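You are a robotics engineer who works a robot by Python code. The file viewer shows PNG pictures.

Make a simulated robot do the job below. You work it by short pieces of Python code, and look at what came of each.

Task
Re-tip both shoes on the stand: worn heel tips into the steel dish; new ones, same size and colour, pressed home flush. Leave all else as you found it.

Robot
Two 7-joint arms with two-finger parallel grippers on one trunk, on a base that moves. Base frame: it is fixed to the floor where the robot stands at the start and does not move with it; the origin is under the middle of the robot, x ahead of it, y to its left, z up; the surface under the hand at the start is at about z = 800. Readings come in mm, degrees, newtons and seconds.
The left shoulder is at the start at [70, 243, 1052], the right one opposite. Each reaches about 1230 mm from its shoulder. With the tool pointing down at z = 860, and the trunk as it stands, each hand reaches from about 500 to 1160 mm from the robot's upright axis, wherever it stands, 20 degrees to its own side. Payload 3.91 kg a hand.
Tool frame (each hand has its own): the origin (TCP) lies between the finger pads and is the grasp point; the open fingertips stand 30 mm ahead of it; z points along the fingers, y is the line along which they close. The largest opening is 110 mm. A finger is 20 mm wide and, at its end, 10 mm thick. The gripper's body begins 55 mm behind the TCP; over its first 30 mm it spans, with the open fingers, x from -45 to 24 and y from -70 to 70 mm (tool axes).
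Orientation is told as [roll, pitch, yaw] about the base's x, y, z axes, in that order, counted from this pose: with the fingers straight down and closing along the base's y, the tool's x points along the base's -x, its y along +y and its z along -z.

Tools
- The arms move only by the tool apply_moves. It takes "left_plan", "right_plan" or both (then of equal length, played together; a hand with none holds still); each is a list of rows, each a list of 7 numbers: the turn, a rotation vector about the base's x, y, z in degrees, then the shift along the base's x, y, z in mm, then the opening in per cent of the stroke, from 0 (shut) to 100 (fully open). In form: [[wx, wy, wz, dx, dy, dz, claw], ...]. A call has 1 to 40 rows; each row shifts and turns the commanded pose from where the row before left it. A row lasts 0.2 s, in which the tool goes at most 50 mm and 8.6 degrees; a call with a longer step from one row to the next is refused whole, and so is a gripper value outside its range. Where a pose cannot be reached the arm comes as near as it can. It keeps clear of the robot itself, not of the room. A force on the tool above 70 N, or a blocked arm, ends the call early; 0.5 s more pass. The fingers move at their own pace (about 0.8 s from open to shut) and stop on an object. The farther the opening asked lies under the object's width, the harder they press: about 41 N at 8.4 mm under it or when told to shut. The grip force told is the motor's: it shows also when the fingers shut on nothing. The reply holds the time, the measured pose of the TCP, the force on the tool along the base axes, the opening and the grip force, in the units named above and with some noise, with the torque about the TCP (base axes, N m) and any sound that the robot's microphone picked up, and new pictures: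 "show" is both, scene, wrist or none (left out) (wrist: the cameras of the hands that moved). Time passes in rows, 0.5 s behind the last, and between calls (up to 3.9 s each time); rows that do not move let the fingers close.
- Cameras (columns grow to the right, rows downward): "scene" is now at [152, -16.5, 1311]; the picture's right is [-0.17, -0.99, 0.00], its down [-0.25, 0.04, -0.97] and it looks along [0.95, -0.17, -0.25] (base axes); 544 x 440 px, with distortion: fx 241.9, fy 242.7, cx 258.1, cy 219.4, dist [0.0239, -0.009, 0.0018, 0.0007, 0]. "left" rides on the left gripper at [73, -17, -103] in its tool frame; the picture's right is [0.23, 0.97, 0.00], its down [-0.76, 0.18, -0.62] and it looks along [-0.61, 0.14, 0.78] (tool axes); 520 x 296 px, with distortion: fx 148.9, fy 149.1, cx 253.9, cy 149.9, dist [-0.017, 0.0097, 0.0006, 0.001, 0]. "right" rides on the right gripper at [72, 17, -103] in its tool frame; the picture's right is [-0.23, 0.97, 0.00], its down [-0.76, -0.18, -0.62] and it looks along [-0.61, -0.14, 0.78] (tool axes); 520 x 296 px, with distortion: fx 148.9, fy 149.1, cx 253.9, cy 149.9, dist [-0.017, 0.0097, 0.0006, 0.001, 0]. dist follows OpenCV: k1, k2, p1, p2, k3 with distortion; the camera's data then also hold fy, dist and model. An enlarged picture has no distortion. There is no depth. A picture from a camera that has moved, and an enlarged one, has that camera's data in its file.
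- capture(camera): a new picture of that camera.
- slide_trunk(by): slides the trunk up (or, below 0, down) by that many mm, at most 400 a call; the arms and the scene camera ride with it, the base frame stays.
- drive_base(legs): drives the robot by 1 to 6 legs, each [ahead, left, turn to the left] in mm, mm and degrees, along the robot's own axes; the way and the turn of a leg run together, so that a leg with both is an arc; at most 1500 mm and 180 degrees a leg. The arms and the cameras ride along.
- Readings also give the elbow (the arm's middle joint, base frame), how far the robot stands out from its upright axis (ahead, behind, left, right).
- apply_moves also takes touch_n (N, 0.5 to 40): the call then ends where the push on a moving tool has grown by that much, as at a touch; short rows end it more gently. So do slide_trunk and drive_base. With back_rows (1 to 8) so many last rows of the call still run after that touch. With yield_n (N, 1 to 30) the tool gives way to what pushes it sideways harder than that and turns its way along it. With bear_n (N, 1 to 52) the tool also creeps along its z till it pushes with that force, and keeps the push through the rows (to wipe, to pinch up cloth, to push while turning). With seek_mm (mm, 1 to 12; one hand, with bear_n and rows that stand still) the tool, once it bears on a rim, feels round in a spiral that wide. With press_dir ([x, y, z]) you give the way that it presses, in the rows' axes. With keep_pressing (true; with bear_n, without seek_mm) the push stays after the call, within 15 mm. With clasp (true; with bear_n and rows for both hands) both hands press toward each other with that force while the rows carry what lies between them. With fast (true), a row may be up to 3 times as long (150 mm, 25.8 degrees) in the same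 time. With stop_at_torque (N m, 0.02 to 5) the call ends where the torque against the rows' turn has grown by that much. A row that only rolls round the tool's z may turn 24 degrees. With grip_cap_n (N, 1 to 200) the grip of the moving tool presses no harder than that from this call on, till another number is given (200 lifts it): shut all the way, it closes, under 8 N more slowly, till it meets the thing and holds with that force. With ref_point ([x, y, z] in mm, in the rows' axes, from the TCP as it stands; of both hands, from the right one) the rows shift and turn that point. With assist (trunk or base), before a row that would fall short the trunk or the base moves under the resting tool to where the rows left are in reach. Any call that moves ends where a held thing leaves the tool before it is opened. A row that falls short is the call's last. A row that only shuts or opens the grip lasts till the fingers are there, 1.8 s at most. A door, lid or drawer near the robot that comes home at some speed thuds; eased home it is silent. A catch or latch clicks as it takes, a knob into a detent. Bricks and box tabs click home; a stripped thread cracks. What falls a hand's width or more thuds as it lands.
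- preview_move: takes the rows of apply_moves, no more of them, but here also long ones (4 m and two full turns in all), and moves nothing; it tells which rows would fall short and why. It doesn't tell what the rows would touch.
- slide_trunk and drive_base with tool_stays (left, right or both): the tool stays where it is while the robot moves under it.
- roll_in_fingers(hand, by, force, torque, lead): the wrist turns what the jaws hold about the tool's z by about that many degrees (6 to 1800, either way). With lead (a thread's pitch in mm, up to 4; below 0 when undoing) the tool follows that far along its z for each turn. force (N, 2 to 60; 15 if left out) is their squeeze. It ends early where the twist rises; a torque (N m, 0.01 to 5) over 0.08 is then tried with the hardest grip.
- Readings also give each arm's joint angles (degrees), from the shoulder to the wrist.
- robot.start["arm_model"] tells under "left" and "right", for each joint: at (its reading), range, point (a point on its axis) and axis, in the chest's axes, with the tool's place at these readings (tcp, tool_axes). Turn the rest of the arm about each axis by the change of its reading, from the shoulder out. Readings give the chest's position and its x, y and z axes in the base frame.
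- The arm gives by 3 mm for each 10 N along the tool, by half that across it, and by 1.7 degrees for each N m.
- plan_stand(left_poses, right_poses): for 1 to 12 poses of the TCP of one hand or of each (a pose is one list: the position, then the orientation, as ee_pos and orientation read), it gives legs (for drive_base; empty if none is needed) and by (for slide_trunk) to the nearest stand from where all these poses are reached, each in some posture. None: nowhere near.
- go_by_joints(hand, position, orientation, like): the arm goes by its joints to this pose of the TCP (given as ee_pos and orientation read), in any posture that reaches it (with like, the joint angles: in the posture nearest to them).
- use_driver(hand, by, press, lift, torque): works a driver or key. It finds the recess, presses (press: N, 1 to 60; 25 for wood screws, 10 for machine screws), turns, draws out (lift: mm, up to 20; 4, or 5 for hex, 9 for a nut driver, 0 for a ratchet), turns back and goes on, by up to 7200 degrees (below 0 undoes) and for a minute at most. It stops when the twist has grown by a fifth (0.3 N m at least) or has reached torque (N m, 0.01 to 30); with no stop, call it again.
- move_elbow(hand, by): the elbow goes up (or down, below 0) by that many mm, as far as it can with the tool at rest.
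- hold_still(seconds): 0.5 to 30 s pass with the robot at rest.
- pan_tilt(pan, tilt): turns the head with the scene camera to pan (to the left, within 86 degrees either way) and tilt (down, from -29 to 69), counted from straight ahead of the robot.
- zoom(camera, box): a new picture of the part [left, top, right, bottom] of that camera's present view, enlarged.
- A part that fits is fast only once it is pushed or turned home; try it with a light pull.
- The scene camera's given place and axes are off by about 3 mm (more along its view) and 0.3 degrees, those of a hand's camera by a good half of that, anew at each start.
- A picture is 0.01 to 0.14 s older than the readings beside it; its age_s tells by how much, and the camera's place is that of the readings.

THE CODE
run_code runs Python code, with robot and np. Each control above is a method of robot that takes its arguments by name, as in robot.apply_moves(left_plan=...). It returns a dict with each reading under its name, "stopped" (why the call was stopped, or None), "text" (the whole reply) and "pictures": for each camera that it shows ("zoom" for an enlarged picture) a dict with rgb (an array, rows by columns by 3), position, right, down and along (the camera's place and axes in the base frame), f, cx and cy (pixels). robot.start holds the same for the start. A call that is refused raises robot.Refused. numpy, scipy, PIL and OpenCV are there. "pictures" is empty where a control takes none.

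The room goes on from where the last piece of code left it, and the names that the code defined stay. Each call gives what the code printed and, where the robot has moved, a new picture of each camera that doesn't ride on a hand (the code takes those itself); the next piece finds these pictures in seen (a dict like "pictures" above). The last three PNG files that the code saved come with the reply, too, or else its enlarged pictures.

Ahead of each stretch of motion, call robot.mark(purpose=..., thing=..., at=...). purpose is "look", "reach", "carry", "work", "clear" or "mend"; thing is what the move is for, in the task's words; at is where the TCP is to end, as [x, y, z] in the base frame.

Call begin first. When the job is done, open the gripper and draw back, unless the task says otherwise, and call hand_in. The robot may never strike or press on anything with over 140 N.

Request:
begin()

```text
The code runs in /workdir/runs/start0.
t: 0.0
left_ee_pos: [651.4, 271.4, 1183.9]
left_orientation: [0.0, 0.1, -0.1]
left_force: [-0.3, -0.6, -0.2]
left_torque: [0.04, 0.0, -0.02]
left_opening: 110.0
left_gripper_force: 0.1
left_joint angles: [104.9, 52.9, -70.7, 109.9, 110.4, -115.2, 63.1]
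left_elbow: [409.6, 652.4, 1156.2]
right_ee_pos: [624.6, -395.2, 1264.4]
right_orientation: [-0.1, 0.0, 0.0]
right_force: [-0.1, -0.1, -1.0]
right_torque: [0.01, 0.03, 0.03]
right_opening: 110.0
right_gripper_force: 0.1
right_joint angles: [-13.5, 129.9, 35.2, 104.2, -48.5, 94.2, -146.8]
right_elbow: [184.2, -643.0, 1396.2]
trunk travel left (down, up): [-497.0, 443.0]
robot x, y, heading: [-2.3, 3.3, 0.1]
stands out: [713.0, 270.0, 744.0, 745.0]
chest position: [9.2, -0.1, 1050.1]
chest axes: [[1.0, 0.0, -0.0076], [0.0, 1.0, 0.0004], [0.0076, -0.0004, 1.0]]
head pan, tilt: [-9.9, 14.0]
at 0 s; pictures: scene
```

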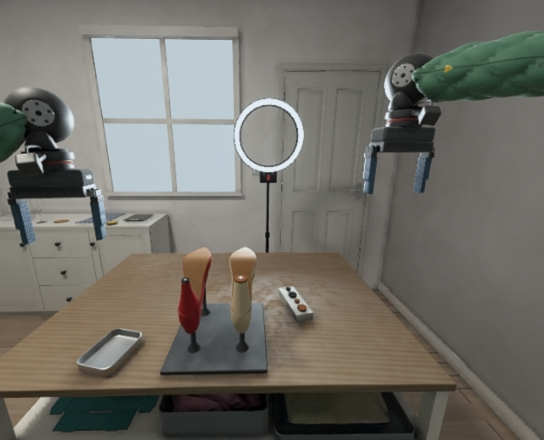

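```python
print(robot.start.keys())
print(robot.start['arm_model'])
from PIL import Image
def sv(p,name):
    Image.fromarray(p['rgb']).save(name)
def info(p):
    return {k:(np.round(v,4).tolist() if k!='rgb' and not isinstance(v,str) else (v.shape if k=='rgb' else v)) for k,v in p.items()}
r=robot.zoom(camera='scene',box=[150,230,330,380]); z1=r['pictures']['zoom']; sv(z1,'a.png'); print(info(z1))
r=robot.zoom(camera='scene',box=[265,270,335,330]); z2=r['pictures']['zoom']; sv(z2,'b.png'); print(info(z2))
r=robot.zoom(camera='scene',box=[170,245,265,320]); z3=r['pictures']['zoom']; sv(z3,'c.png'); print(info(z3))
print(r['text'])
```

```text
dict_keys(['stopped', 'text', 't', 'left_ee_pos', 'left_orientation', 'left_force', 'left_torque', 'left_opening', 'left_gripper_force', 'left_joint angles', 'left_elbow', 'right_ee_pos', 'right_orientation', 'right_force', 'right_torque', 'right_opening', 'right_gripper_force', 'right_joint angles', 'right_elbow', 'trunk travel left (down, up)', 'robot x, y, heading', 'stands out', 'chest position', 'chest axes', 'head pan, tilt', 'pictures', 'arm_model'])
{'left': {'at': [104.88, 52.91, -70.74, 109.89, 110.36, -115.25, 63.1], 'range': [[-66.0, 170.0], [-23.0, 147.0], [-147.0, 147.0], [2.0, 144.0], [-164.0, 164.0], [-115.0, 115.0], [-172.0, 172.0]], 'point': [[62.0, 156.2, 1.1], [62.0, 242.9, 1.1], [156.4, 372.3, 26.9], [400.3, 653.2, 106.3], [493.1, 545.0, 187.5], [629.9, 271.2, 334.2], [630.7, 271.2, 279.2]], 'axis': [[0.0, -1.0, 0.0004], [-0.2642, 0.0003, 0.9645], [-0.5816, -0.7978, -0.159], [0.5032, -0.1992, -0.8409], [-0.4031, 0.8066, -0.4323], [-0.8917, -0.4524, -0.0126], [-0.0141, 0.0, 0.9999]], 'slides': [False, False, False, False, False, False, False], 'tcp': [632.6, 271.2, 144.2], 'tool_axes': [[-0.9999, 0.0, -0.0141],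 [0.0, 1.0, 0.0], [0.0141, 0.0, -0.9999]]}, 'right': {'at': [-13.54, 129.89, 35.17, 104.22, -48.54, 94.15, -146.78], 'range': [[-66.0, 170.0], [-23.0, 147.0], [-147.0, 147.0], [2.0, 144.0], [-164.0, 164.0], [-115.0, 115.0], [-172.0, 172.0]], 'point': [[62.0, -155.5, 1.3], [62.0, -242.1, 1.3], [85.6, -366.6, 102.7], [174.0, -643.3, 348.3], [320.5, -580.2, 386.4], [603.3, -394.6, 415.0], [604.1, -394.7, 360.0]], 'axis': [[0.0, -1.0, 0.0004], [-0.9739, 0.0001, 0.2268], [0.1454, -0.7671, 0.6248], [-0.4188, 0.5244, 0.7413], [0.8332, 0.5466, 0.084], [-0.5479, 0.8365, -0.0082], [0.0142, -0.0004, -0.9999]], 'slides': [False, False, False, False, False, False, False], 'tcp': [606.0, -394.7, 225.0], 'tool_axes': [[-0.9999, -0.0001, -0.0142], [-0.0001, 1.0, -0.0004], [0.0142, -0.0004, -0.9999]]}}
{'position': [152.0, -16.5, 1311.0], 'right': [-0.1714, -0.9852, 0.0009], 'down': [-0.2465, 0.042, -0.9682], 'along': [0.9539, -0.1662, -0.25], 'f': 723.0, 'cx': 325.7, 'cy': -31.3, 'age_s': 0.033, 'rgb': (442, 544, 3)}
{'position': [152.0, -16.5, 1311.0], 'right': [-0.1714, -0.9852, 0.0009], 'down': [-0.2465, 0.042, -0.9682], 'along': [0.9539, -0.1662, -0.25], 'f': 1798.6, 'cx': -38.2, 'cy': -372.8, 'age_s': 0.033, 'rgb': (442, 544, 3)}
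{'position': [152.0, -16.5, 1311.0], 'right': [-0.1714, -0.9852, 0.0009], 'down': [-0.2465, 0.042, -0.9682], 'along': [0.9539, -0.1662, -0.25], 'f': 1388.6, 'cx': 504.2, 'cy': -138.1, 'age_s': 0.033, 'rgb': (442, 544, 3)}
5.74 times; it has an f, cx and cy of its own
at 0 s; pictures: a.png, b.png, c.png
```

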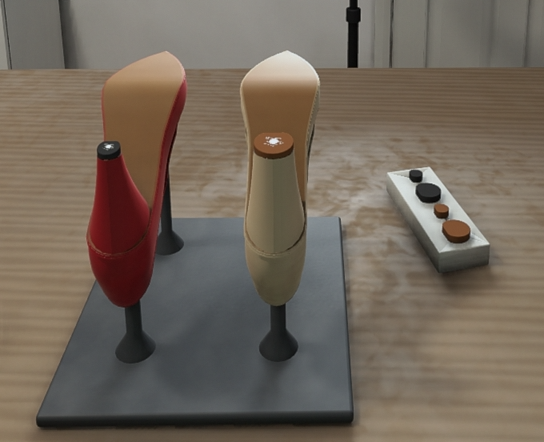

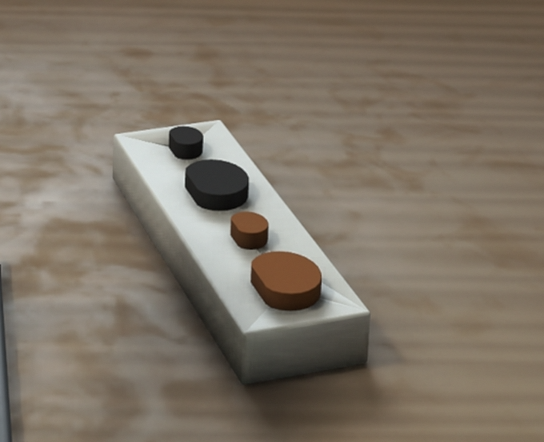

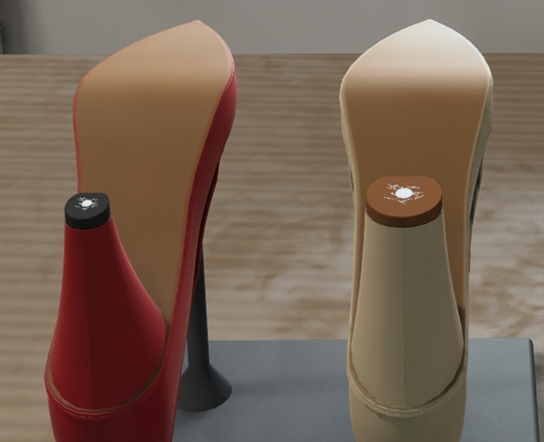

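```python
r=robot.capture(camera='left'); L0=r['pictures']['left']; sv(L0,'a.png'); print(info(L0))
r=robot.capture(camera='right'); R0=r['pictures']['right']; sv(R0,'b.png'); print(info(R0))
r=robot.zoom(camera='scene',box=[60,310,170,390]); z4=r['pictures']['zoom']; sv(z4,'c.png'); print(info(z4))
print(info(robot.start['pictures']['scene']))
```

```text
{'position': [579.1, 254.1, 1287.5], 'right': [-0.2273, 0.9738, 0.0011], 'down': [0.7614, 0.1771, 0.6237], 'along': [0.6071, 0.1427, -0.7816], 'f': 148.9, 'cx': 253.9, 'cy': 149.9, 'fy': 149.1, 'dist': [-0.017, 0.0097, 0.0006, 0.001, 0.0], 'model': 'radial', 'age_s': 0.046, 'rgb': (296, 520, 3)}
{'position': [553.3, -379.5, 1368.9], 'right': [0.2258, 0.9742, 0.0004], 'down': [0.7626, -0.177, 0.6223], 'along': [0.6062, -0.1402, -0.7828], 'f': 148.9, 'cx': 253.9, 'cy': 149.9, 'fy': 149.1, 'dist': [-0.017, 0.0097, 0.0006, 0.001, 0.0], 'model': 'radial', 'age_s': 0.028, 'rgb': (296, 520, 3)}
{'position': [152.0, -16.5, 1311.0], 'right': [-0.1714, -0.9852, 0.0009], 'down': [-0.2465, 0.042, -0.9682], 'along': [0.9539, -0.1662, -0.25], 'f': 1212.8, 'cx': 980.6, 'cy': -421.9, 'age_s': 0.033, 'rgb': (442, 544, 3)}
{'position': [152.0, -16.5, 1311.0], 'right': [-0.1714, -0.9852, 0.0009], 'down': [-0.2465, 0.042, -0.9682], 'along': [0.9539, -0.1662, -0.25], 'f': 241.9, 'cx': 258.1, 'cy': 219.4, 'fy': 242.7, 'dist': [0.0239, -0.009, 0.0018, 0.0007, 0.0], 'model': 'radial', 'age_s': 0.033, 'rgb': (440, 544, 3)}
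at 0 s; pictures: a.png, b.png, c.png
```

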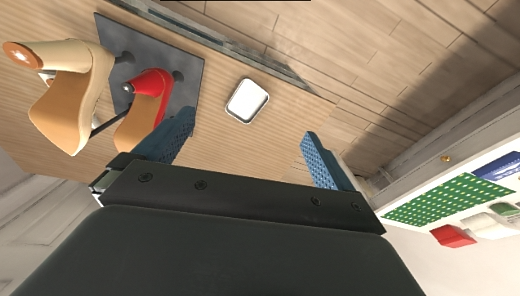

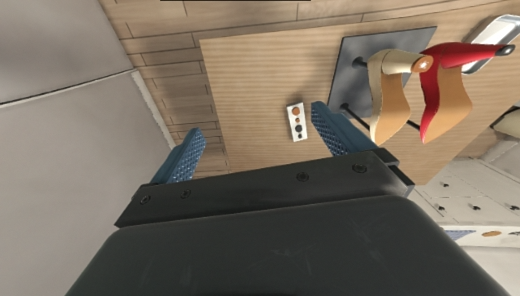

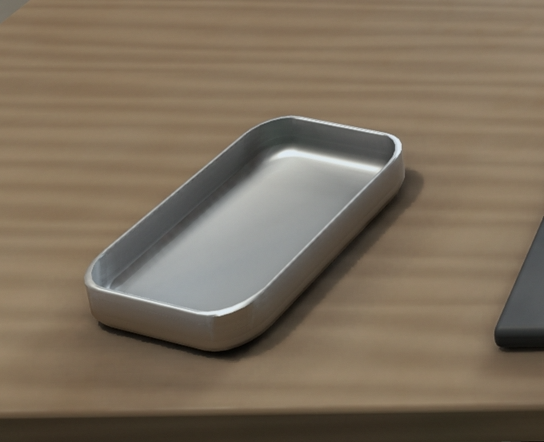

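```python
def Z(cam,box,name=None):
    r=robot.zoom(camera=cam,box=[float(b) for b in box]); p=r['pictures']['zoom']
    if name: sv(p,name)
    return p
zl=Z('left',[0,20,160,111],'a.png'); print(info(zl))
zr=Z('right',[400,20,520,90],'b.png'); print(info(zr))
zb=Z('right',[260,97,340,145],'c.png'); print(info(zb))
```

```text
{'position': [579.1, 254.1, 1287.5], 'right': [-0.2273, 0.9738, 0.0011], 'down': [0.7614, 0.1771, 0.6237], 'along': [0.6071, 0.1427, -0.7816], 'f': 473.3, 'cx': 804.4, 'cy': 416.4, 'age_s': 0.046, 'rgb': (295, 520, 3)}
{'position': [553.3, -379.5, 1368.9], 'right': [0.2258, 0.9742, 0.0004], 'down': [0.7626, -0.177, 0.6223], 'along': [0.6062, -0.1402, -0.7828], 'f': 609.4, 'cx': -559.9, 'cy': 531.1, 'age_s': 0.028, 'rgb': (295, 520, 3)}
{'position': [553.3, -379.5, 1368.9], 'right': [0.2258, 0.9742, 0.0004], 'down': [0.7626, -0.177, 0.6223], 'along': [0.6062, -0.1402, -0.7828], 'f': 912.0, 'cx': -23.6, 'cy': 325.4, 'age_s': 0.028, 'rgb': (295, 520, 3)}
at 0 s; pictures: a.png, b.png, c.png
```

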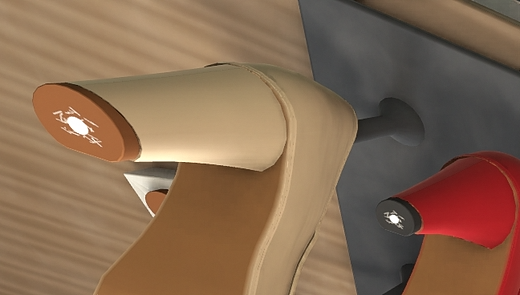

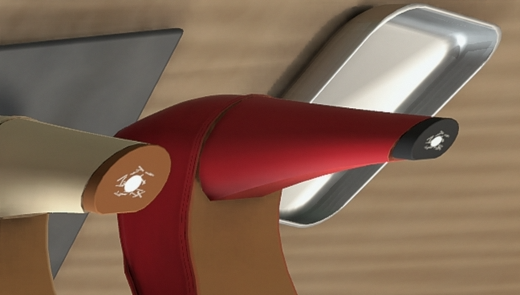

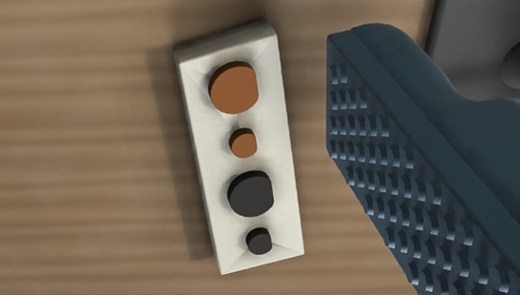

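```python
import cv2
from scipy import ndimage as ndi
def ray(p,u,v):
    if 'dist' in p:
        K=np.array([[p['f'],0,p['cx']],[0,p['fy'],p['cy']],[0,0,1.]])
        x,y=cv2.undistortPoints(np.array([[[u,v]]],float),K,np.array(p['dist'],float))[0,0]
    else:
        x=(u-p['cx'])/p['f']; y=(v-p['cy'])/p['f']
    d=x*np.array(p['right'])+y*np.array(p['down'])+np.array(p['along'])
    return np.array(p['position'],float), d/np.linalg.norm(d)
def proj(p,X):
    X=np.atleast_2d(np.array(X,float))-np.array(p['position'])
    c=np.stack([X@np.array(p['right']),X@np.array(p['down']),X@np.array(p['along'])],1)
    if 'dist' in p:
        K=np.array([[p['f'],0,p['cx']],[0,p['fy'],p['cy']],[0,0,1.]])
        uv=cv2.projectPoints(c,np.zeros(3),np.zeros(3),K,np.array(p['dist'],float))[0][:,0]
    else:
        uv=np.stack([p['f']*c[:,0]/c[:,2]+p['cx'],p['f']*c[:,1]/c[:,2]+p['cy']],1)
    return uv if len(uv)>1 else uv[0]
def tri(obs):
    A=np.zeros((3,3));b=np.zeros(3);rs=[ray(*o) for o in obs]
    for o,d in rs:
        M=np.eye(3)-np.outer(d,d);A+=M;b+=M@o
    X=np.linalg.solve(A,b)
    return X,[round(float(np.linalg.norm(np.cross(X-o,d))),2) for o,d in rs]
def onz(p,u,v,z):
    o,d=ray(p,u,v); return o+d*(z-o[2])/d[2]
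np.set_printoptions(precision=2,suppress=True)
print('beige',tri([(z3,404,193),(zl,78,126.5),(zr,132.5,183)]))
print('red',tri([(z3,86.5,203),(zl,394.5,219.5),(zr,437,141)]))
print('beige',tri([(zl,78,126.5),(zr,132.5,183)]))
print('red',tri([(zl,394.5,219.5),(zr,437,141)]))
print('bigbrown',tri([(z2,286,272),(zb,235,90)]))
print('smbrown',tri([(z2,249.5,222),(zb,245,145)]))
print('bigblack',tri([(z2,217,175),(zb,253,196)]))
print('smblack',tri([(z2,186,135),(zb,260,243)]))
print('block corners',tri([(z2,369,312),(zb,180,62)]),tri([(z2,244,333),(zb,277,35)]),tri([(z2,220,121),(zb,222,274)]),tri([(z2,114,134),(zb,304,254)]))
print('dish',[onz(z4,*uv,800) for uv in [(100,325),(225,352),(404,185)]], onz(z4,250,215,820))
```

```text
beige (array([ 682.37,  -64.72, 1031.92]), [2.27, 3.8, 2.93])
red (array([ 694.53,   65.36, 1032.64]), [2.13, 3.39, 2.74])
beige (array([ 682.63,  -63.29, 1033.15]), [3.08, 3.08])
red (array([ 694.56,   66.52, 1034.03]), [2.77, 2.77])
bigbrown (array([ 819.98, -277.96,  834.73]), [1.76, 1.76])
smbrown (array([ 858.87, -274.03,  835.75]), [1.93, 1.93])
bigblack (array([ 897.56, -270.77,  837.21]), [1.79, 1.79])
smblack (array([ 937.51, -267.34,  836.18]), [1.73, 1.73])
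block corners (array([ 798.12, -308.41,  825.9 ]), [1.78, 1.78]) (array([ 794.04, -249.85,  825.85]), [2.15, 2.15]) (array([ 964.82, -293.73,  826.6 ]), [2.47, 2.47]) (array([ 960.05, -235.6 ,  827.36]), [2.19, 2.19])
dish [array([711.04, 330.44, 800.  ]), array([683.6 , 262.66, 800.  ]), array([786.15, 208.23, 800.  ])] [752.14 274.19 820.  ]
at 0 s; pictures: none, as the robot has not moved
```

```python
S0=robot.start['pictures']['scene']
def ZZ(cam,base,X,w,name=None):
    uv=proj(base,X); H,W=base['rgb'].shape[:2]
    h=w*H/W
    l=min(max(uv[0]-w/2,0),W-w); t=min(max(uv[1]-h/2,0),H-h)
    return Z(cam,[l,t,l+w,t+h],name)
sB=ZZ('scene',S0,[682,-65,1028],40,'a.png')
sR=ZZ('scene',S0,[694.5,65,1028],40,'b.png')
rB=ZZ('right',R0,[838,-276,836],40,'c.png')
print(info(sB),info(sR),info(rB))
```

```text
{'position': [152.0, -16.5, 1311.0], 'right': [-0.1714, -0.9852, 0.0009], 'down': [-0.2465, 0.042, -0.9682], 'along': [0.9539, -0.1662, -0.25], 'f': 3288.6, 'cx': 516.4, 'cy': -574.1, 'age_s': 0.033, 'rgb': (442, 544, 3)} {'position': [152.0, -16.5, 1311.0], 'right': [-0.1714, -0.9852, 0.0009], 'down': [-0.2465, 0.042, -0.9682], 'along': [0.9539, -0.1662, -0.25], 'f': 3302.6, 'cx': 1268.5, 'cy': -605.1, 'age_s': 0.033, 'rgb': (442, 544, 3)} {'position': [553.3, -379.5, 1368.9], 'right': [0.2258, 0.9742, 0.0004], 'down': [0.7626, -0.177, 0.6223], 'along': [0.6062, -0.1402, -0.7828], 'f': 1922.0, 'cx': -291.6, 'cy': 591.6, 'age_s': 0.028, 'rgb': (295, 520, 3)}
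at 0 s; pictures: a.png, b.png, c.png
```

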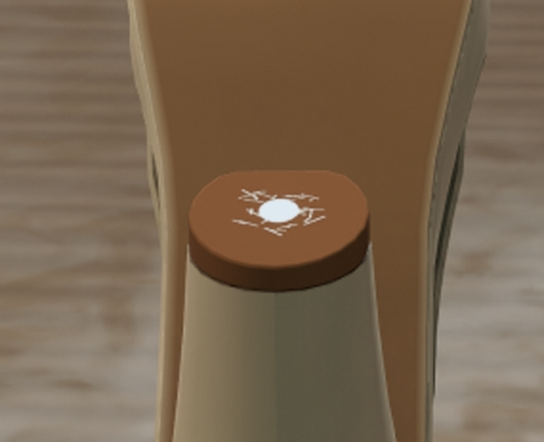

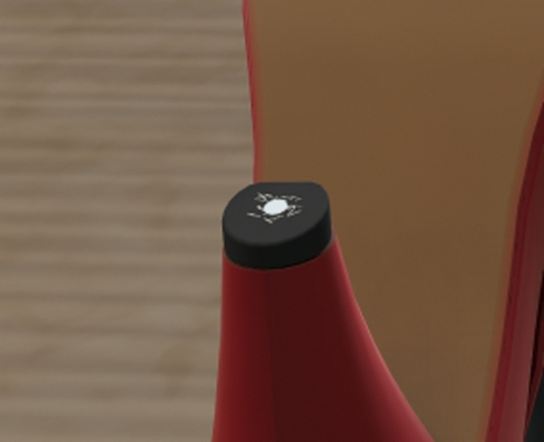

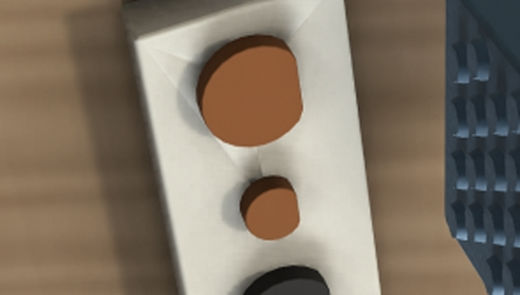

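```python
from scipy.spatial.transform import Rotation as Rot
R_DOWN=np.diag([-1.,1,-1])
def Rof(o): return Rot.from_euler('xyz',o,degrees=True).as_matrix()@R_DOWN
def ori(R): return Rot.from_matrix(R@R_DOWN.T).as_euler('xyz',degrees=True)
st=robot.start
def pose(r,h): return np.array(r[h+'_ee_pos'],float),Rof(r[h+'_orientation'])
for h,c in (('left',L0),('right',R0)):
    P,R=pose(st,h)
    print(R.T@(np.array(c['position'])-P),R.T@c['right'],R.T@c['down'],R.T@c['along'])
P,R=pose(st,'left')
ims=[]
for s in (-1,1):
    p=ZZ('left',L0,P+R@np.array([0,s*55,15]),90)
    im=p['rgb'].copy()
    for x in (-10,10):
        for y in (55,65):
            uv=proj(p,P+R@np.array([x,s*y,30])); cv2.circle(im,tuple(np.round(uv).astype(int)),2,(255,0,0),-1)
    ims.append(im)
Image.fromarray(np.vstack(ims)).resize((1040,1180),Image.LANCZOS).save('a.png')
r=robot.capture(camera='left'); print(r.keys()); print(r['text'])
```

```text
[  72.45  -17.43 -103.47] [ 0.23  0.97 -0.  ] [-0.76  0.18 -0.63] [-0.61  0.14  0.78]
[  71.3    15.52 -104.53] [-0.23  0.97 -0.  ] [-0.76 -0.18 -0.62] [-0.61 -0.14  0.78]
dict_keys(['stopped', 'text', 'taken', 'pictures'])
taken
at 0 s; pictures: a.png
```

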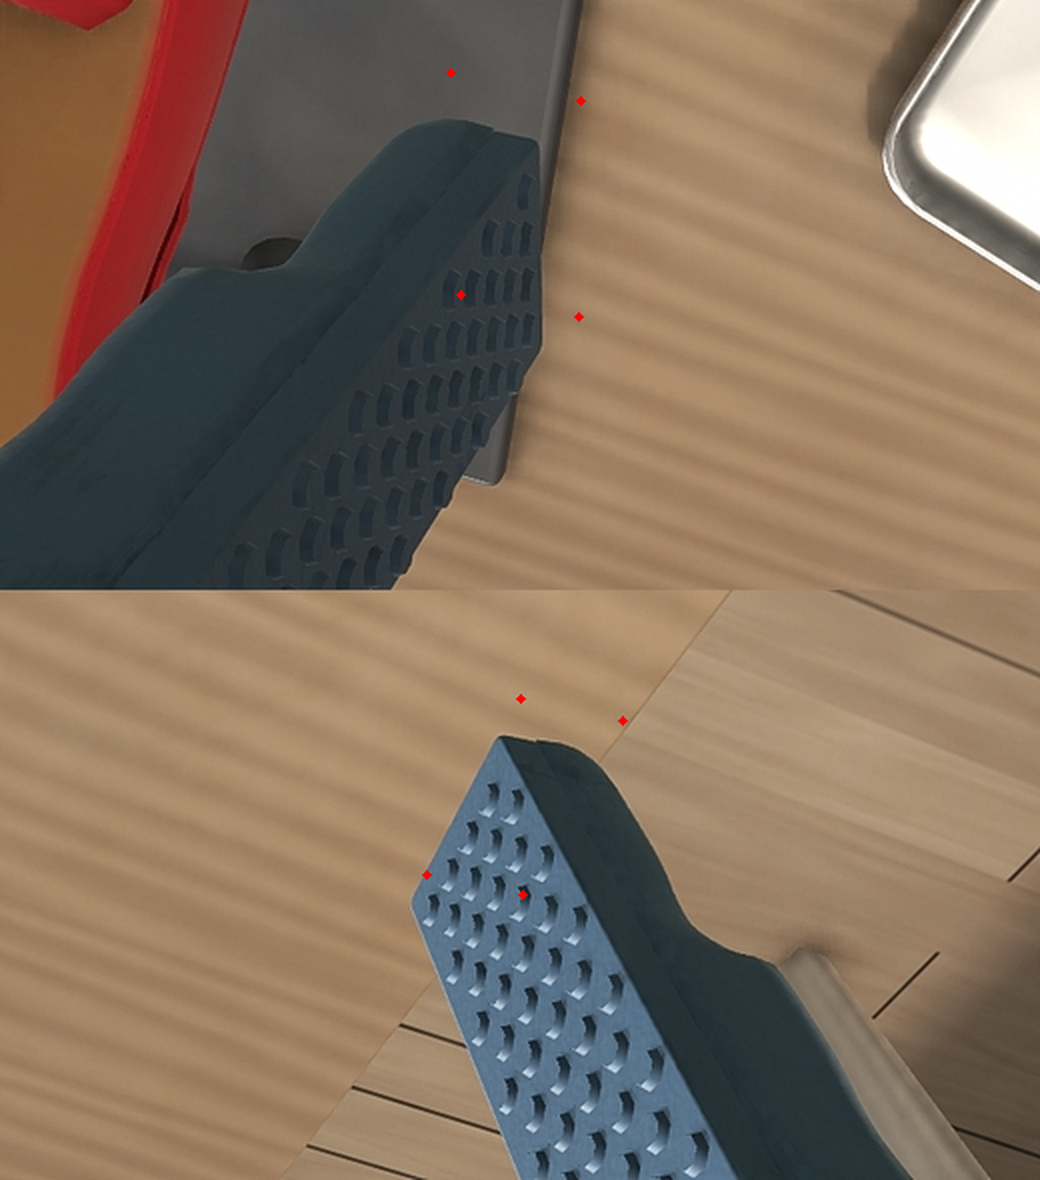

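```python
def fingerviews(h,c,P,R,half,w=60):
    out=[]
    for s in (-1,1):
        out.append(ZZ(h,c,P+R@np.array([0,s*half,28]),w))
    return out
def grid(im,step=20,scale=2):
    im=cv2.resize(im,None,fx=scale,fy=scale,interpolation=cv2.INTER_CUBIC)
    return im
fl=fingerviews('left',L0,*pose(st,'left'),55); fr=fingerviews('right',R0,*pose(st,'right'),55)
def gam(im,g=0.7): return (255*(im/255.)**g).astype(np.uint8)
Image.fromarray(gam(np.vstack([np.hstack([fl[0]['rgb'],fl[1]['rgb']]),np.hstack([fr[0]['rgb'],fr[1]['rgb']])]))).save('a.png')
sl=Z('scene',[5,165,115,254]); sr=Z('scene',[350,125,445,202])
Image.fromarray(gam(np.hstack([sl['rgb'],sr['rgb']]))).save('b.png')
for h,p in (('left',sl),('right',sr)):
    P,R=pose(st,h)
    print([proj(p,P+R@np.array([x,y,30])) for y in(-55,55) for x in (10,-10)])
print(repr(L0['position']),repr(L0['right']))
```

```text
[array([441.31, 377.67]), array([464.75, 361.27]), array([116.27, 394.31]), array([153.87, 376.6 ])]
[array([387.74, 389.05]), array([347.45, 381.84]), array([125.5, 396.7]), array([ 93.22, 388.97])]
array([ 579.1,  254.1, 1287.5]) array([-0.23,  0.97,  0.  ])
at 0 s; pictures: a.png, b.png
```

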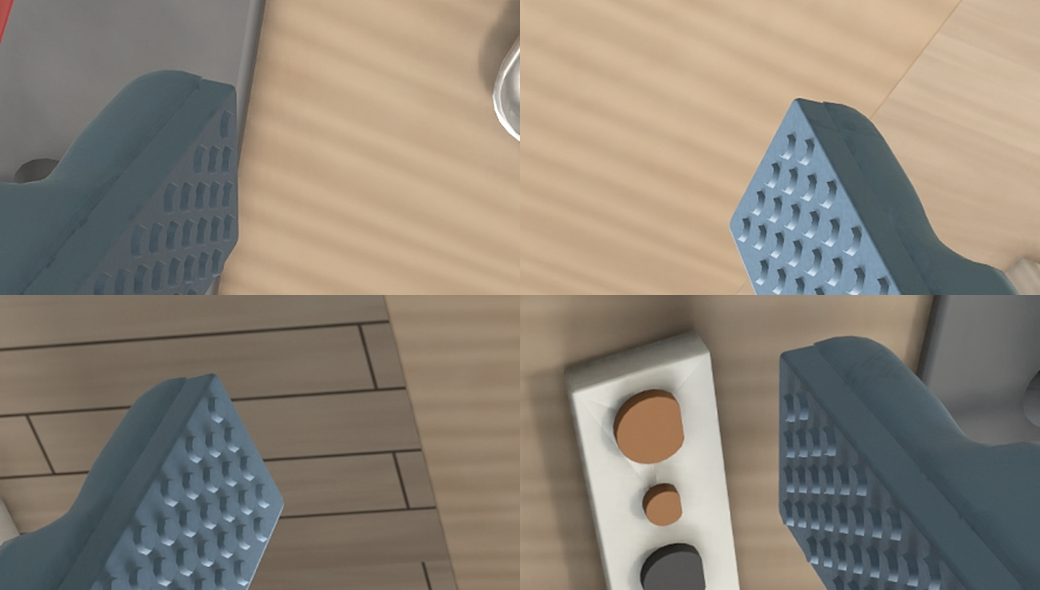

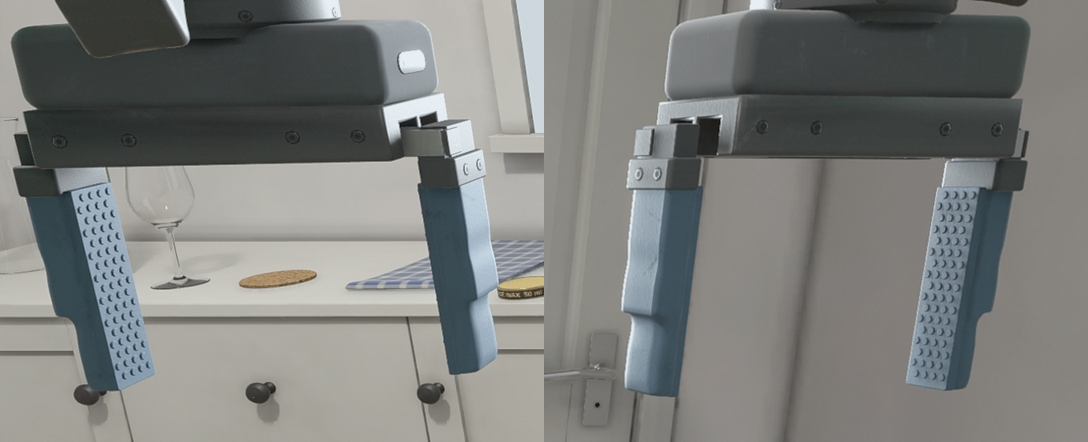

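```python
lB=ZZ('left',L0,[682,-64,1030],50); lR=ZZ('left',L0,[694.5,66,1030],40)
rB=ZZ('right',R0,[682,-64,1030],40); rR=ZZ('right',R0,[694.5,66,1030],40)
Image.fromarray(gam(np.vstack([np.hstack([lB['rgb'],lR['rgb']]),np.hstack([rB['rgb'],rR['rgb']])]))).save('a.png')
def dot(p,X,th=200):
    uv=proj(p,X); m=p['rgb'].min(2)>th
    m=ndi.binary_opening(m,np.ones((7,7)))
    lab,n=ndi.label(m); cs=np.array(ndi.center_of_mass(m,lab,range(1,n+1)))[:,::-1]
    i=np.argmin(np.linalg.norm(cs-uv,axis=1)); return cs[i],(lab==i+1).sum()
for p in (sB,lB,rB): print(dot(p,[682,-64,1032]))
for p in (sR,lR,rR): print(dot(p,[694.5,66,1032]))
```

```text
(array([278.43, 210.07]), np.int64(658))
(array([214.79, 178.77]), np.int64(2215))
(array([285.26, 134.84]), np.int64(1765))
(array([275.11, 206.2 ]), np.int64(210))
(array([240.8 , 179.23]), np.int64(803))
(array([342.58, 135.01]), np.int64(607))
at 0 s; pictures: a.png
```

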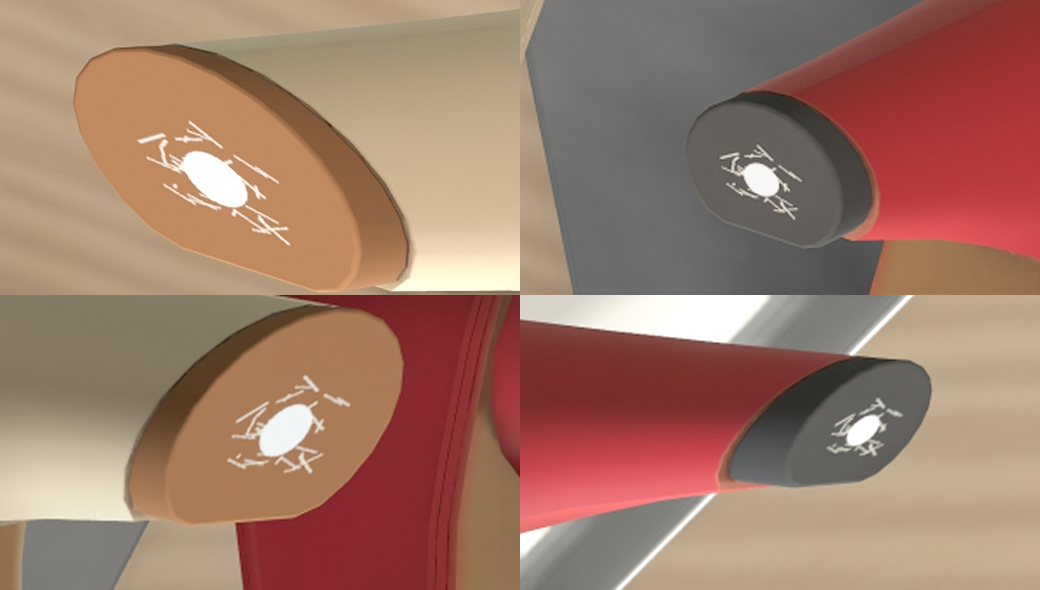

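```python
from scipy.optimize import least_squares
def camR(p):
    M=np.stack([p['right'],p['down'],p['along']],1).astype(float)
    U,_,Vt=np.linalg.svd(M); return U@Vt
# nominal mounts (tool frame)
MOUNT={}
for h,c,t in (('left',L0,[72.7,-17.1,-103.2]),('right',R0,[72.,16.7,-103.4])):
    P,R=pose(st,h); MOUNT[h]=(np.array(t),R.T@camR(c))
    print(np.round(MOUNT[h][1],4).tolist())
def toolpose(h,p):
    t,M=MOUNT[h]; R=camR(p)@M.T; return np.array(p['position'])-R@t,R
DELTA={c:np.zeros(6) for c in ('scene','left','right')}
def cor(cam,p,d=None,extra=None):
    d=DELTA[cam] if d is None else d
    if extra is not None: d=d+extra
    R=camR(p); q=dict(p); q['position']=np.array(p['position'])+R@d[:3]
    R2=R@Rot.from_rotvec(np.radians(d[3:])).as_matrix()
    q['right'],q['down'],q['along']=R2.T; return q
OBS=[] # (cam,pic,name,u,v,sigma px)
FOBS=[] # (cam,pic,hand,handpic,sx,sy,opening,u,v,sig)
PTS={}
def add(name,cam,p,uv,s=1.0): OBS.append((cam,p,name,uv[0],uv[1],s))
for cam,p in (('scene',sB),('left',lB),('right',rB)): add('dotB',cam,p,dot(p,[682,-64,1032])[0],1)
for cam,p in (('scene',sR),('left',lR),('right',rR)): add('dotR',cam,p,dot(p,[694.5,66,1032])[0],1)
for n,a,b in (('bk1',(369,312),(180,62)),('bk2',(244,333),(277,35)),('bk3',(220,121),(222,274)),('bk4',(114,134),(304,254))):
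    add(n,'scene',z2,a,2); add(n,'right',zb,b,1.5)
FOBS+=[('left',fl[0],'left',L0,1,-1,110,235,85.5,1.5),('left',fl[0],'left',L0,-1,-1,110,238,240,2),
('left',fl[1],'left',L0,1,1,110,276,98,1.5),('left',fl[1],'left',L0,-1,1,110,210,226,1.5),
('right',fr[0],'right',R0,1,-1,110,215,79,1.5),('right',fr[0],'right',R0,-1,-1,110,284,208,1.5),
('right',fr[1],'right',R0,1,1,110,260,58,1.5),('right',fr[1],'right',R0,-1,1,110,260,218,2),
('scene',sl,'left',L0,1,-1,110,449.5,374,1.5),('scene',sl,'left',L0,1,1,110,120,390,1.5),('scene',sl,'left',L0,-1,1,110,155,373,1.5),
('scene',sr,'right',R0,1,-1,110,401,390,1.5),('scene',sr,'right',R0,-1,-1,110,362,383,1.5),('scene',sr,'right',R0,1,1,110,130,397,1.5)]
FG=np.array([10,55.5-55,30.])
def key(cam,p): return (cam,)+tuple(np.round(p['position'],1))
EXTRA={}
def BA(sp=0.3,sa=0.05,verbose=True):
    global FG
    names=sorted({o[2] for o in OBS}); 
    names=[n for n in names if len({key(o[0],o[1]) for o in OBS if o[2]==n})>1]
    for n in names:
        if n not in PTS: PTS[n]=tri([(o[1],o[3],o[4]) for o in OBS if o[2]==n])[0]
    keys=sorted({key(o[0],o[1]) for o in OBS})
    cams=['scene','left','right']
    def unpack(x):
        D={c:x[6*i:6*i+6] for i,c in enumerate(cams)}; fg=x[18:21]
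        X={n:x[21+3*i:24+3*i] for i,n in enumerate(names)}; k0=21+3*len(names)
        E={k:x[k0+6*i:k0+6*i+6] for i,k in enumerate(keys)}
        return D,fg,X,E
    def res(x):
        D,fg,X,E=unpack(x); out=[]
        for cam,p,n,u,v,s in OBS:
            if n in X: out+=list((proj(cor(cam,p,D[cam],E[key(cam,p)]),X[n])-[u,v])/s)
        for cam,p,h,hp,sx,sy,op,u,v,s in FOBS:
            P,R=toolpose(h,hp)
            out+=list((proj(cor(cam,p,D[cam]),P+R@np.array([sx*fg[0],sy*(op/2+fg[1]),fg[2]]))-[u,v])/s)
        for c in cams:
            k=1 if c=='scene' else .6
            out+=list(D[c]/(k*np.array([3,3,4,.3,.3,.3])))
        out+=list((fg-[10,.5,30])/[.5,.5,.3])
        for k in keys: out+=list(E[k]/np.array([sp]*3+[sa]*3))
        return np.array(out)
    x0=np.concatenate([DELTA[c] for c in cams]+[FG]+[PTS[n] for n in names]+[np.zeros(6*len(keys))])
    s=least_squares(res,x0); D,fg,X,E=unpack(s.x)
    sd=np.sqrt(np.diag(np.linalg.inv(s.jac.T@s.jac))); sD,sf,sX,_=unpack(sd)
    DELTA.update(D); FG=fg; PTS.update(X); EXTRA.update(E)
    if verbose:
        print('cost',s.cost*2,len(s.fun)-len(s.x))
        for c in cams: print(c,D[c],sD[c])
        print('fg',fg,sf)
        for n in names: print(n,X[n],sX[n])
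    return s
s=BA(); print(s.fun[:2*(len(OBS)+len(FOBS))].reshape(-1,2).T)
```

```text
[[0.2291, -0.76, -0.6083], [0.9734, 0.1784, 0.1437], [-0.0007, -0.625, 0.7806]]
[[-0.2258, -0.7626, -0.6062], [0.9742, -0.1781, -0.1388], [-0.0021, -0.6219, 0.7831]]
cost 13.63737217921325 38
scene [ 0.05  0.29  1.04  0.1  -0.2  -0.22] [1.45 1.47 0.36 0.16 0.11 0.04]
left [ 2.19 -2.25 -0.7   0.14 -0.06  0.08] [0.36 0.46 0.62 0.16 0.12 0.07]
right [ 0.22  0.68  0.19 -0.07 -0.2   0.03] [0.32 0.4  0.62 0.13 0.1  0.06]
fg [ 9.7   1.11 29.97] [0.08 0.2  0.29]
bk1 [ 801.42 -309.02  825.28] [1.72 0.97 2.05]
bk2 [ 797.5  -250.36  824.67] [1.62 0.92 1.95]
bk3 [ 970.21 -294.33  824.52] [2.76 1.12 2.7 ]
bk4 [ 965.62 -235.88  824.91] [2.59 1.06 2.56]
dotB [ 682.02  -64.35 1031.34] [0.6  0.58 0.74]
dotR [ 694.53   65.6  1031.28] [0.62 0.52 0.79]
[[-0.21 -0.06 -0.1   0.04  0.05  0.    0.24  0.27 -0.23 -0.25 -0.04 -0.05
   0.05  0.05  0.25 -0.21  0.29 -0.3   0.   -0.15  0.33 -0.15  0.05 -0.49
   0.58 -0.33 -0.62  1.3 ]
 [-0.01  0.01 -0.03 -0.07 -0.07  0.03  0.14  0.18 -0.15 -0.18 -0.03 -0.04
   0.04  0.04 -0.02  0.05  0.42 -0.5  -0.13  0.04  0.07  0.07  0.37  0.05
   0.08 -0.    0.   -0.17]]
at 0 s; pictures: none, as the robot has not moved
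```

```python
def C(cam,p): return cor(cam,p,extra=EXTRA.get(key(cam,p)))
def rect(cam,p,X,half=25,n=400,Rm=np.eye(3),ticks=True):
    # image: up=+x, left=+y
    a=np.linspace(half,-half,n); xx,yy=np.meshgrid(a,a,indexing='ij')
    Pw=np.array(X)+np.stack([xx.ravel(),yy.ravel(),0*xx.ravel()],1)@Rm.T
    uv=proj(C(cam,p),Pw).reshape(n,n,2).astype(np.float32)
    im=gam(cv2.remap(p['rgb'],uv[...,0],uv[...,1],cv2.INTER_CUBIC))
    if ticks:
        for i in np.arange(-(half//5)*5,half+1,5):
            for j in np.arange(-(half//5)*5,half+1,5):
                cv2.circle(im,(int(round((half-j)/(2*half)*(n-1))),int(round((half-i)/(2*half)*(n-1)))),1,(255,0,0) if i==0 and j==0 else (0,255,0),-1)
    return im
Rt=Rot.from_euler('y',-5.5,degrees=True).as_matrix()
Image.fromarray(np.vstack([np.hstack([rect(c,p,PTS['dotB'],Rm=Rt) for c,p in (('scene',sB),('left',lB),('right',rB))]),
 np.hstack([rect(c,p,PTS['dotR'],15,Rm=Rt) for c,p in (('scene',sR),('left',lR),('right',rR))])])).save('a.png')
nB_r=ZZ('right',R0,[823,-278,833],40); nR_r=ZZ('right',R0,[942,-267,833],40)
nB_s=ZZ('scene',S0,[823,-278,833],40); nR_s=ZZ('scene',S0,[942,-267,833],40)
Image.fromarray(np.vstack([np.hstack([rect(c,p,[823,-278,833.5]) for c,p in (('scene',nB_s),('right',nB_r))]),
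 np.hstack([rect(c,p,[942,-267,833.5],15) for c,p in (('scene',nR_s),('right',nR_r))])])).save('b.png')
```

```text
at 0 s; pictures: a.png, b.png
```

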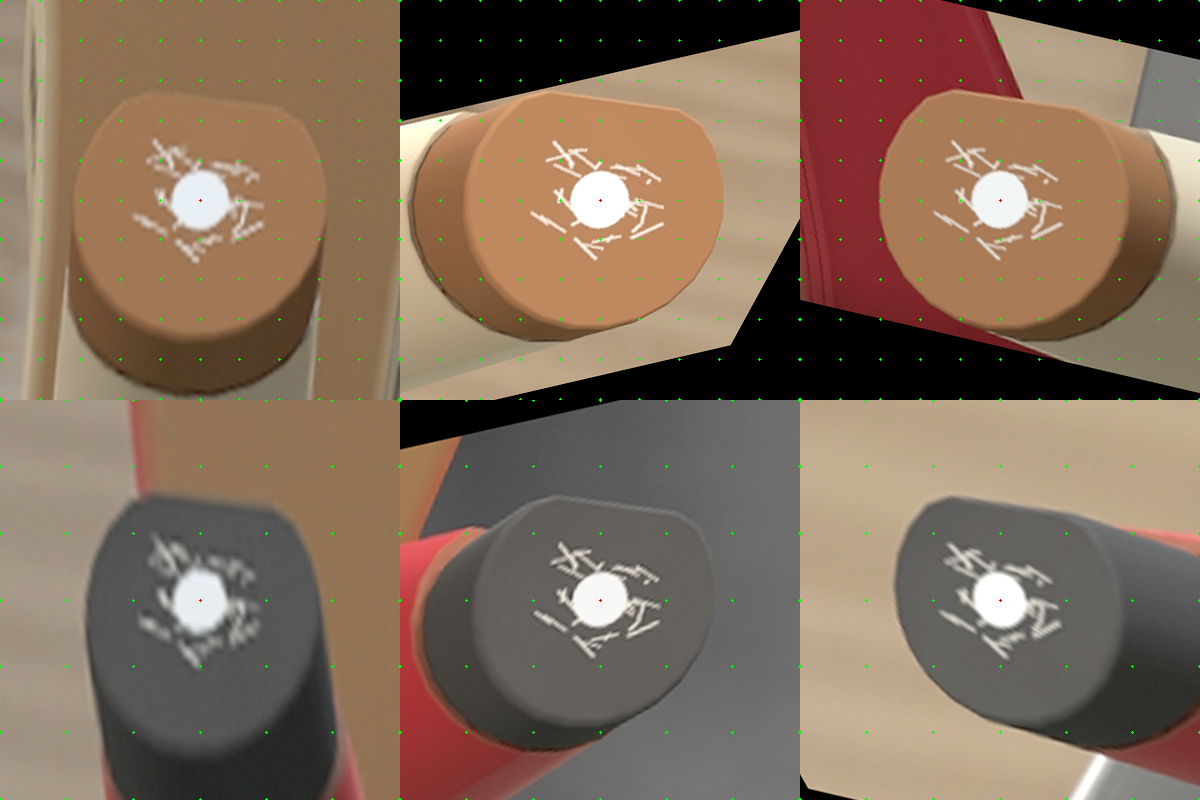

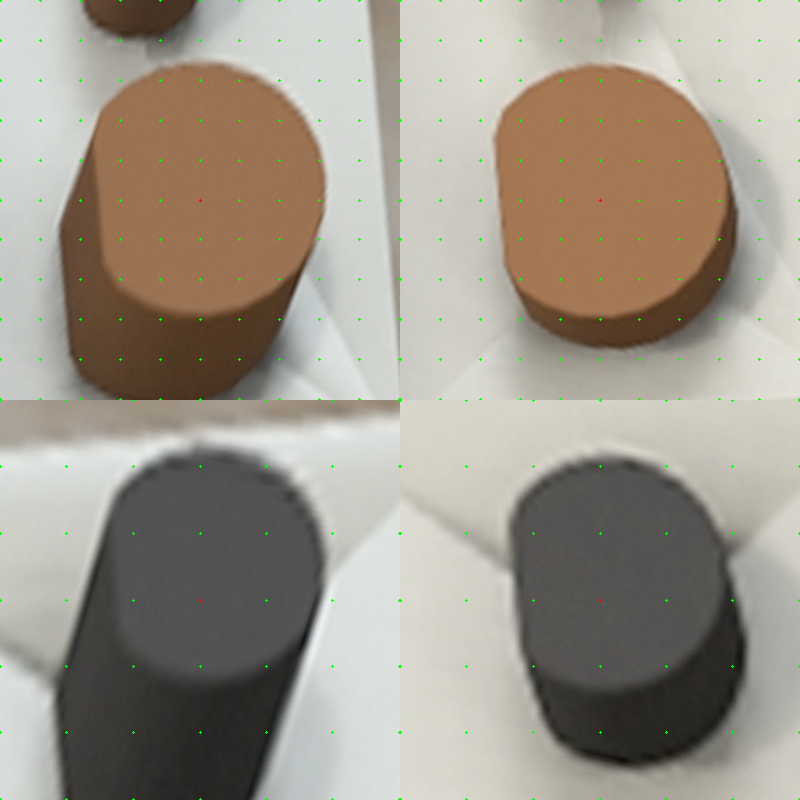

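```python
def Dshape(X,r,head,flat=0.8,n=80):
    a=np.linspace(0,2*np.pi,n); x=np.minimum(r*np.cos(a),flat*r); y=r*np.sin(a)
    return np.array(X)+np.stack([x,y,0*x],1)@Rot.from_euler('z',head,degrees=True).as_matrix().T
def over(cam,p,curves,scale=1,g=0.7):
    im=gam(p['rgb'],g); im=cv2.resize(im,None,fx=scale,fy=scale,interpolation=cv2.INTER_CUBIC)
    cols=[(0,255,0),(0,255,255),(255,0,255),(255,255,0)]
    for i,c in enumerate(curves):
        for uv in np.atleast_2d(proj(C(cam,p),c)):
            uv=(uv+.5)*scale-.5
            cv2.circle(im,tuple(np.round(uv*16).astype(int)),12,cols[i%4],-1,cv2.LINE_AA,4)
    return im
HB=np.r_[PTS['dotB'][:2],1025.]; HR=np.r_[PTS['dotR'][:2],1025.]
cb=[Dshape(HB,16,-8)]; cr=[Dshape(HR,9,-8)]
Image.fromarray(np.vstack([np.hstack([over('left',lB,cb),over('left',lR,cr)]),np.hstack([over('right',rB,cb),over('right',rR,cr)]),np.hstack([over('scene',sB,cb)[100:350,:520],over('scene',sR,cr)[100:350,:520]])])).save('a.png')
a=onz(C('scene',z1),39,415,812); b=onz(C('scene',z1),352,411,812); c=onz(C('scene',z1),340,217,812)
print(a,b,c,np.degrees(np.arctan2(*(a-b)[1::-1]))-90,np.degrees(np.arctan2(*(c-b)[1::-1])))
ld=ZZ('left',L0,[752,274,810],110)
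Image.fromarray(np.hstack([rect('left',ld,[752,274,822],100,500,ticks=False),rect('scene',z4,[752,274,822],100,500,ticks=False)])).save('b.png')
```

```text
[664.52 131.63 812.  ] [ 626.67 -120.4   812.  ] [ 897.5  -161.56  812.  ] -8.541741428889082 -8.64239458284853
at 0 s; pictures: a.png, b.png
```

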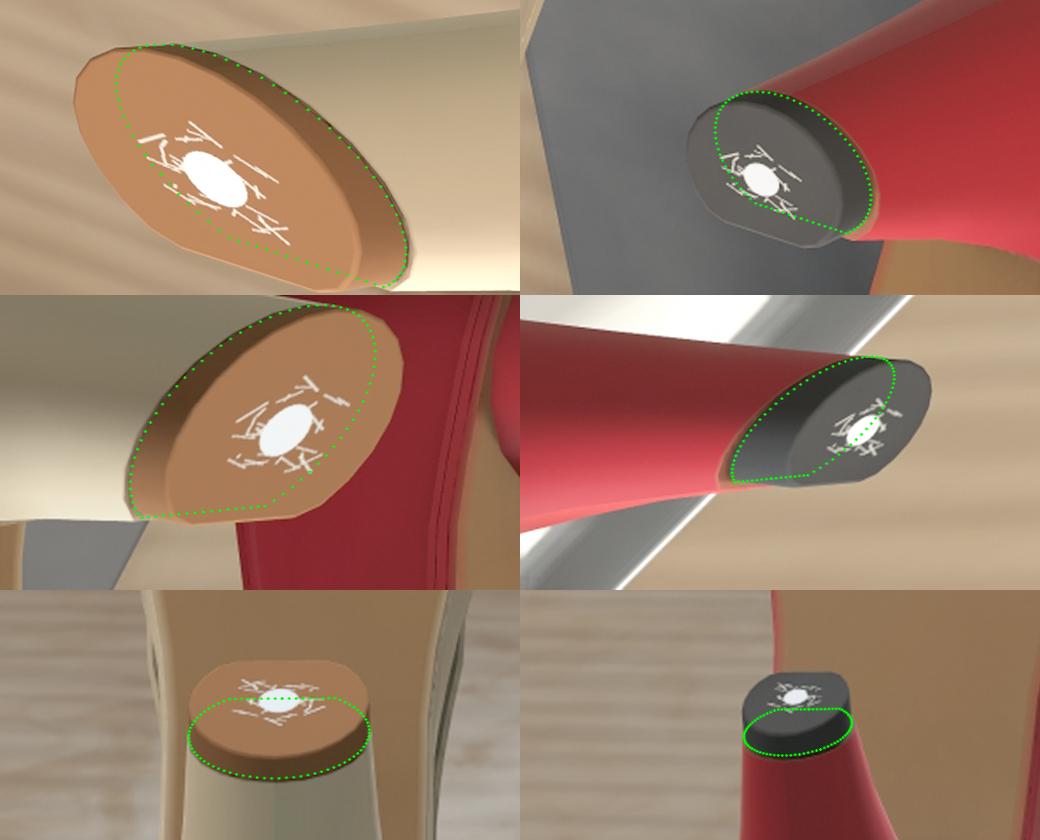

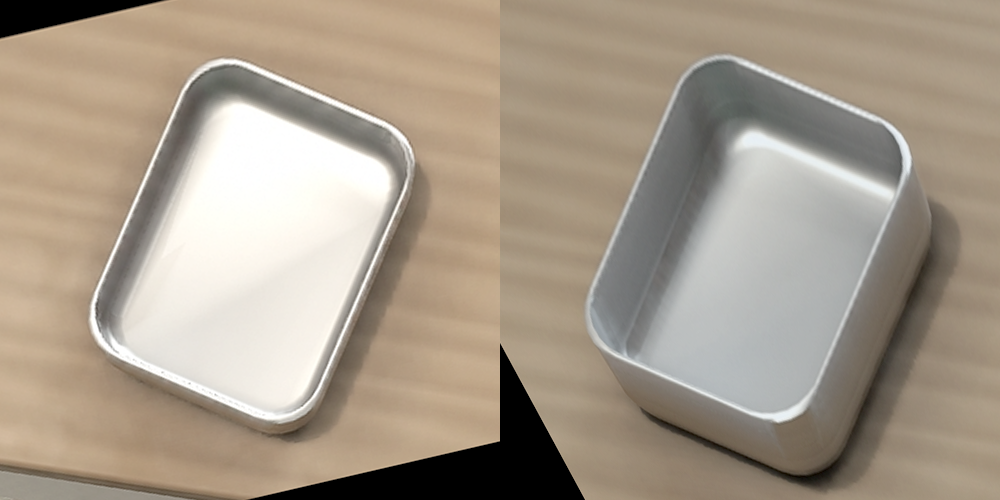

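```python
from scipy.spatial.transform import Slerp
LAST=dict(st)
CMD={h:[*toolpose(h,c),100.] for h,c in (('left',L0),('right',R0))}
def Rz(yaw): return Rof([0,0,yaw])
def path(h,pts,R=None,claw=None,vmax=40,n=None,blend=30,rot_span=(0,1),claw_span=(0,1),start=None):
    P0,R0_,c0=start if start is not None else CMD[h]
    R=R0_ if R is None else R; claw=c0 if claw is None else claw
    W=[np.array(P0,float)]+[np.array(p,float) for p in pts]
    Q=[W[0]]
    for i in range(1,len(W)-1):
        a,b,c=W[i-1],W[i],W[i+1]; la,lc=np.linalg.norm(b-a),np.linalg.norm(c-b)
        p=b+(a-b)/la*min(blend,la*.5); q=b+(c-b)/lc*min(blend,lc*.5)
        for t in np.linspace(0,1,15): Q.append((1-t)**2*p+2*t*(1-t)*b+t*t*q)
    Q.append(W[-1]); Q=np.array(Q); s=np.r_[0,np.cumsum(np.linalg.norm(np.diff(Q,axis=0),axis=1))]
    rv=Rot.from_matrix(R@R0_.T).as_rotvec(degrees=True); ang=np.linalg.norm(rv)
    if n is None: n=int(np.ceil(max(1.36*s[-1]/vmax,1.36*ang/8.2/(rot_span[1]-rot_span[0]),1)))
    t=np.linspace(0,1,401); v=np.minimum(1,np.minimum(t,1-t)/.25); u=np.r_[0,np.cumsum((v[1:]+v[:-1])/2)]; u/=u[-1]
    u=np.interp(np.linspace(0,1,n+1),t,u)
    X=np.stack([np.interp(u*s[-1],s,Q[:,k]) for k in range(3)],1)
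    ur=np.clip((u-rot_span[0])/(rot_span[1]-rot_span[0]),0,1); uc=np.clip((u-claw_span[0])/(claw_span[1]-claw_span[0]),0,1)
    rows=[[*(rv*(ur[i+1]-ur[i])),*(X[i+1]-X[i]),c0+(claw-c0)*uc[i+1]] for i in range(n)]
    return [[float(x) for x in r] for r in rows]
def adv(state,rows):
    P,R,c=state; P=np.array(P,float)
    for r in rows: P=P+r[3:6]; R=Rot.from_rotvec(r[:3],degrees=True).as_matrix()@R; c=r[6]
    return [P,R,c]
def rep(r,hs):
    print('t',r['t'],'stopped',r['stopped'])
    for h in hs:
        print(h,'pos',r[h+'_ee_pos'],'ori',r[h+'_orientation'],'F',r[h+'_force'],'T',r[h+'_torque'],'open',r[h+'_opening'],'gf',r[h+'_gripper_force'],'| cmd',CMD[h][0],ori(CMD[h][1]))
    for l in r['text'].split('\n'):
        if not l.startswith(('left_','right_','t:','trunk tr','robot x','stands','chest','head')): print('  >',l)
def go(left=None,right=None,**kw):
    global LAST
    a={}
    if left is not None: a['left_plan']=left
    if right is not None: a['right_plan']=right
    r=robot.apply_moves(**a,**kw); LAST=r
    hs=[h for h,x in (('left',left),('right',right)) if x is not None]
    for h in hs:
        CMD[h]=adv(CMD[h],a[h+'_plan'])
        if r['stopped']: CMD[h][0]=np.array(r[h+'_ee_pos'],float)
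    rep(r,hs); return r
HB[2]=HR[2]=1024.7; YAW=-8.6; DISH=np.array([756,273,800.])
def pv(h,seq):
    s=CMD[h]; rows=[]
    for p,R in seq:
        rv=Rot.from_matrix(R@s[1].T).as_rotvec(degrees=True)
        rows.append([float(x) for x in [*rv,*(np.array(p)-s[0]),50]]); s=[np.array(p,float),R,50]
    print(robot.preview_move(**{h+'_plan':rows})['text'])
Ry=Rz(YAW)
pv('left',[(HR+[0,0,60],Ry),(HR+[0,0,31],Ry),(HR+[0,0,80],Ry),([756,273,1050],Ry),([756,273,855],Ry),([756,273,1050],Ry),(HB+[0,0,80],Ry),(HB+[0,0,31],Ry)])
pv('right',[([824,-278,900],Rz(5)),([824,-278,858],Rz(5)),([800,-250,1050],Rz(-30)),(HB+[0,0,80],Rz(-98.6)),(HB+[0,0,31],Rz(-98.6)),(HB+[0,0,80],Rz(-98.6)),([944,-267,858],Rz(5)),([800,-250,1050],Rz(-30)),(HR+[0,0,80],Rz(-98.6)),(HR+[0,0,31],Rz(-98.6))])
pv('right',[([824,-278,900],Rz(95)),([824,-278,858],Rz(95)),([800,-250,1050],Rz(60)),(HB+[0,0,80],Rz(-8.6)),(HB+[0,0,31],Rz(-8.6)),(HR+[0,0,80],Rz(-8.6)),(HR+[0,0,31],Rz(-8.6))])
```

```text
every row is in reach
right hand would fall short: row 7, 9, 10 (row 7: joint 1, 2 at its end (1 is at the shoulder); short by 54.0 mm and 13.0 degrees; another posture of the arm reaches the last pose; with assist the robot looks for a place from which the rows are in reach)
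right hand would fall short: row 1, 2, 3, 4, 6, 7 (row 1: joint 1, 7 at its end (1 is at the shoulder); short by 246.0 mm and 55.0 degrees; another posture of the arm reaches the last pose; with assist the robot looks for a place from which the rows are in reach)
at 0 s; pictures: scene
```

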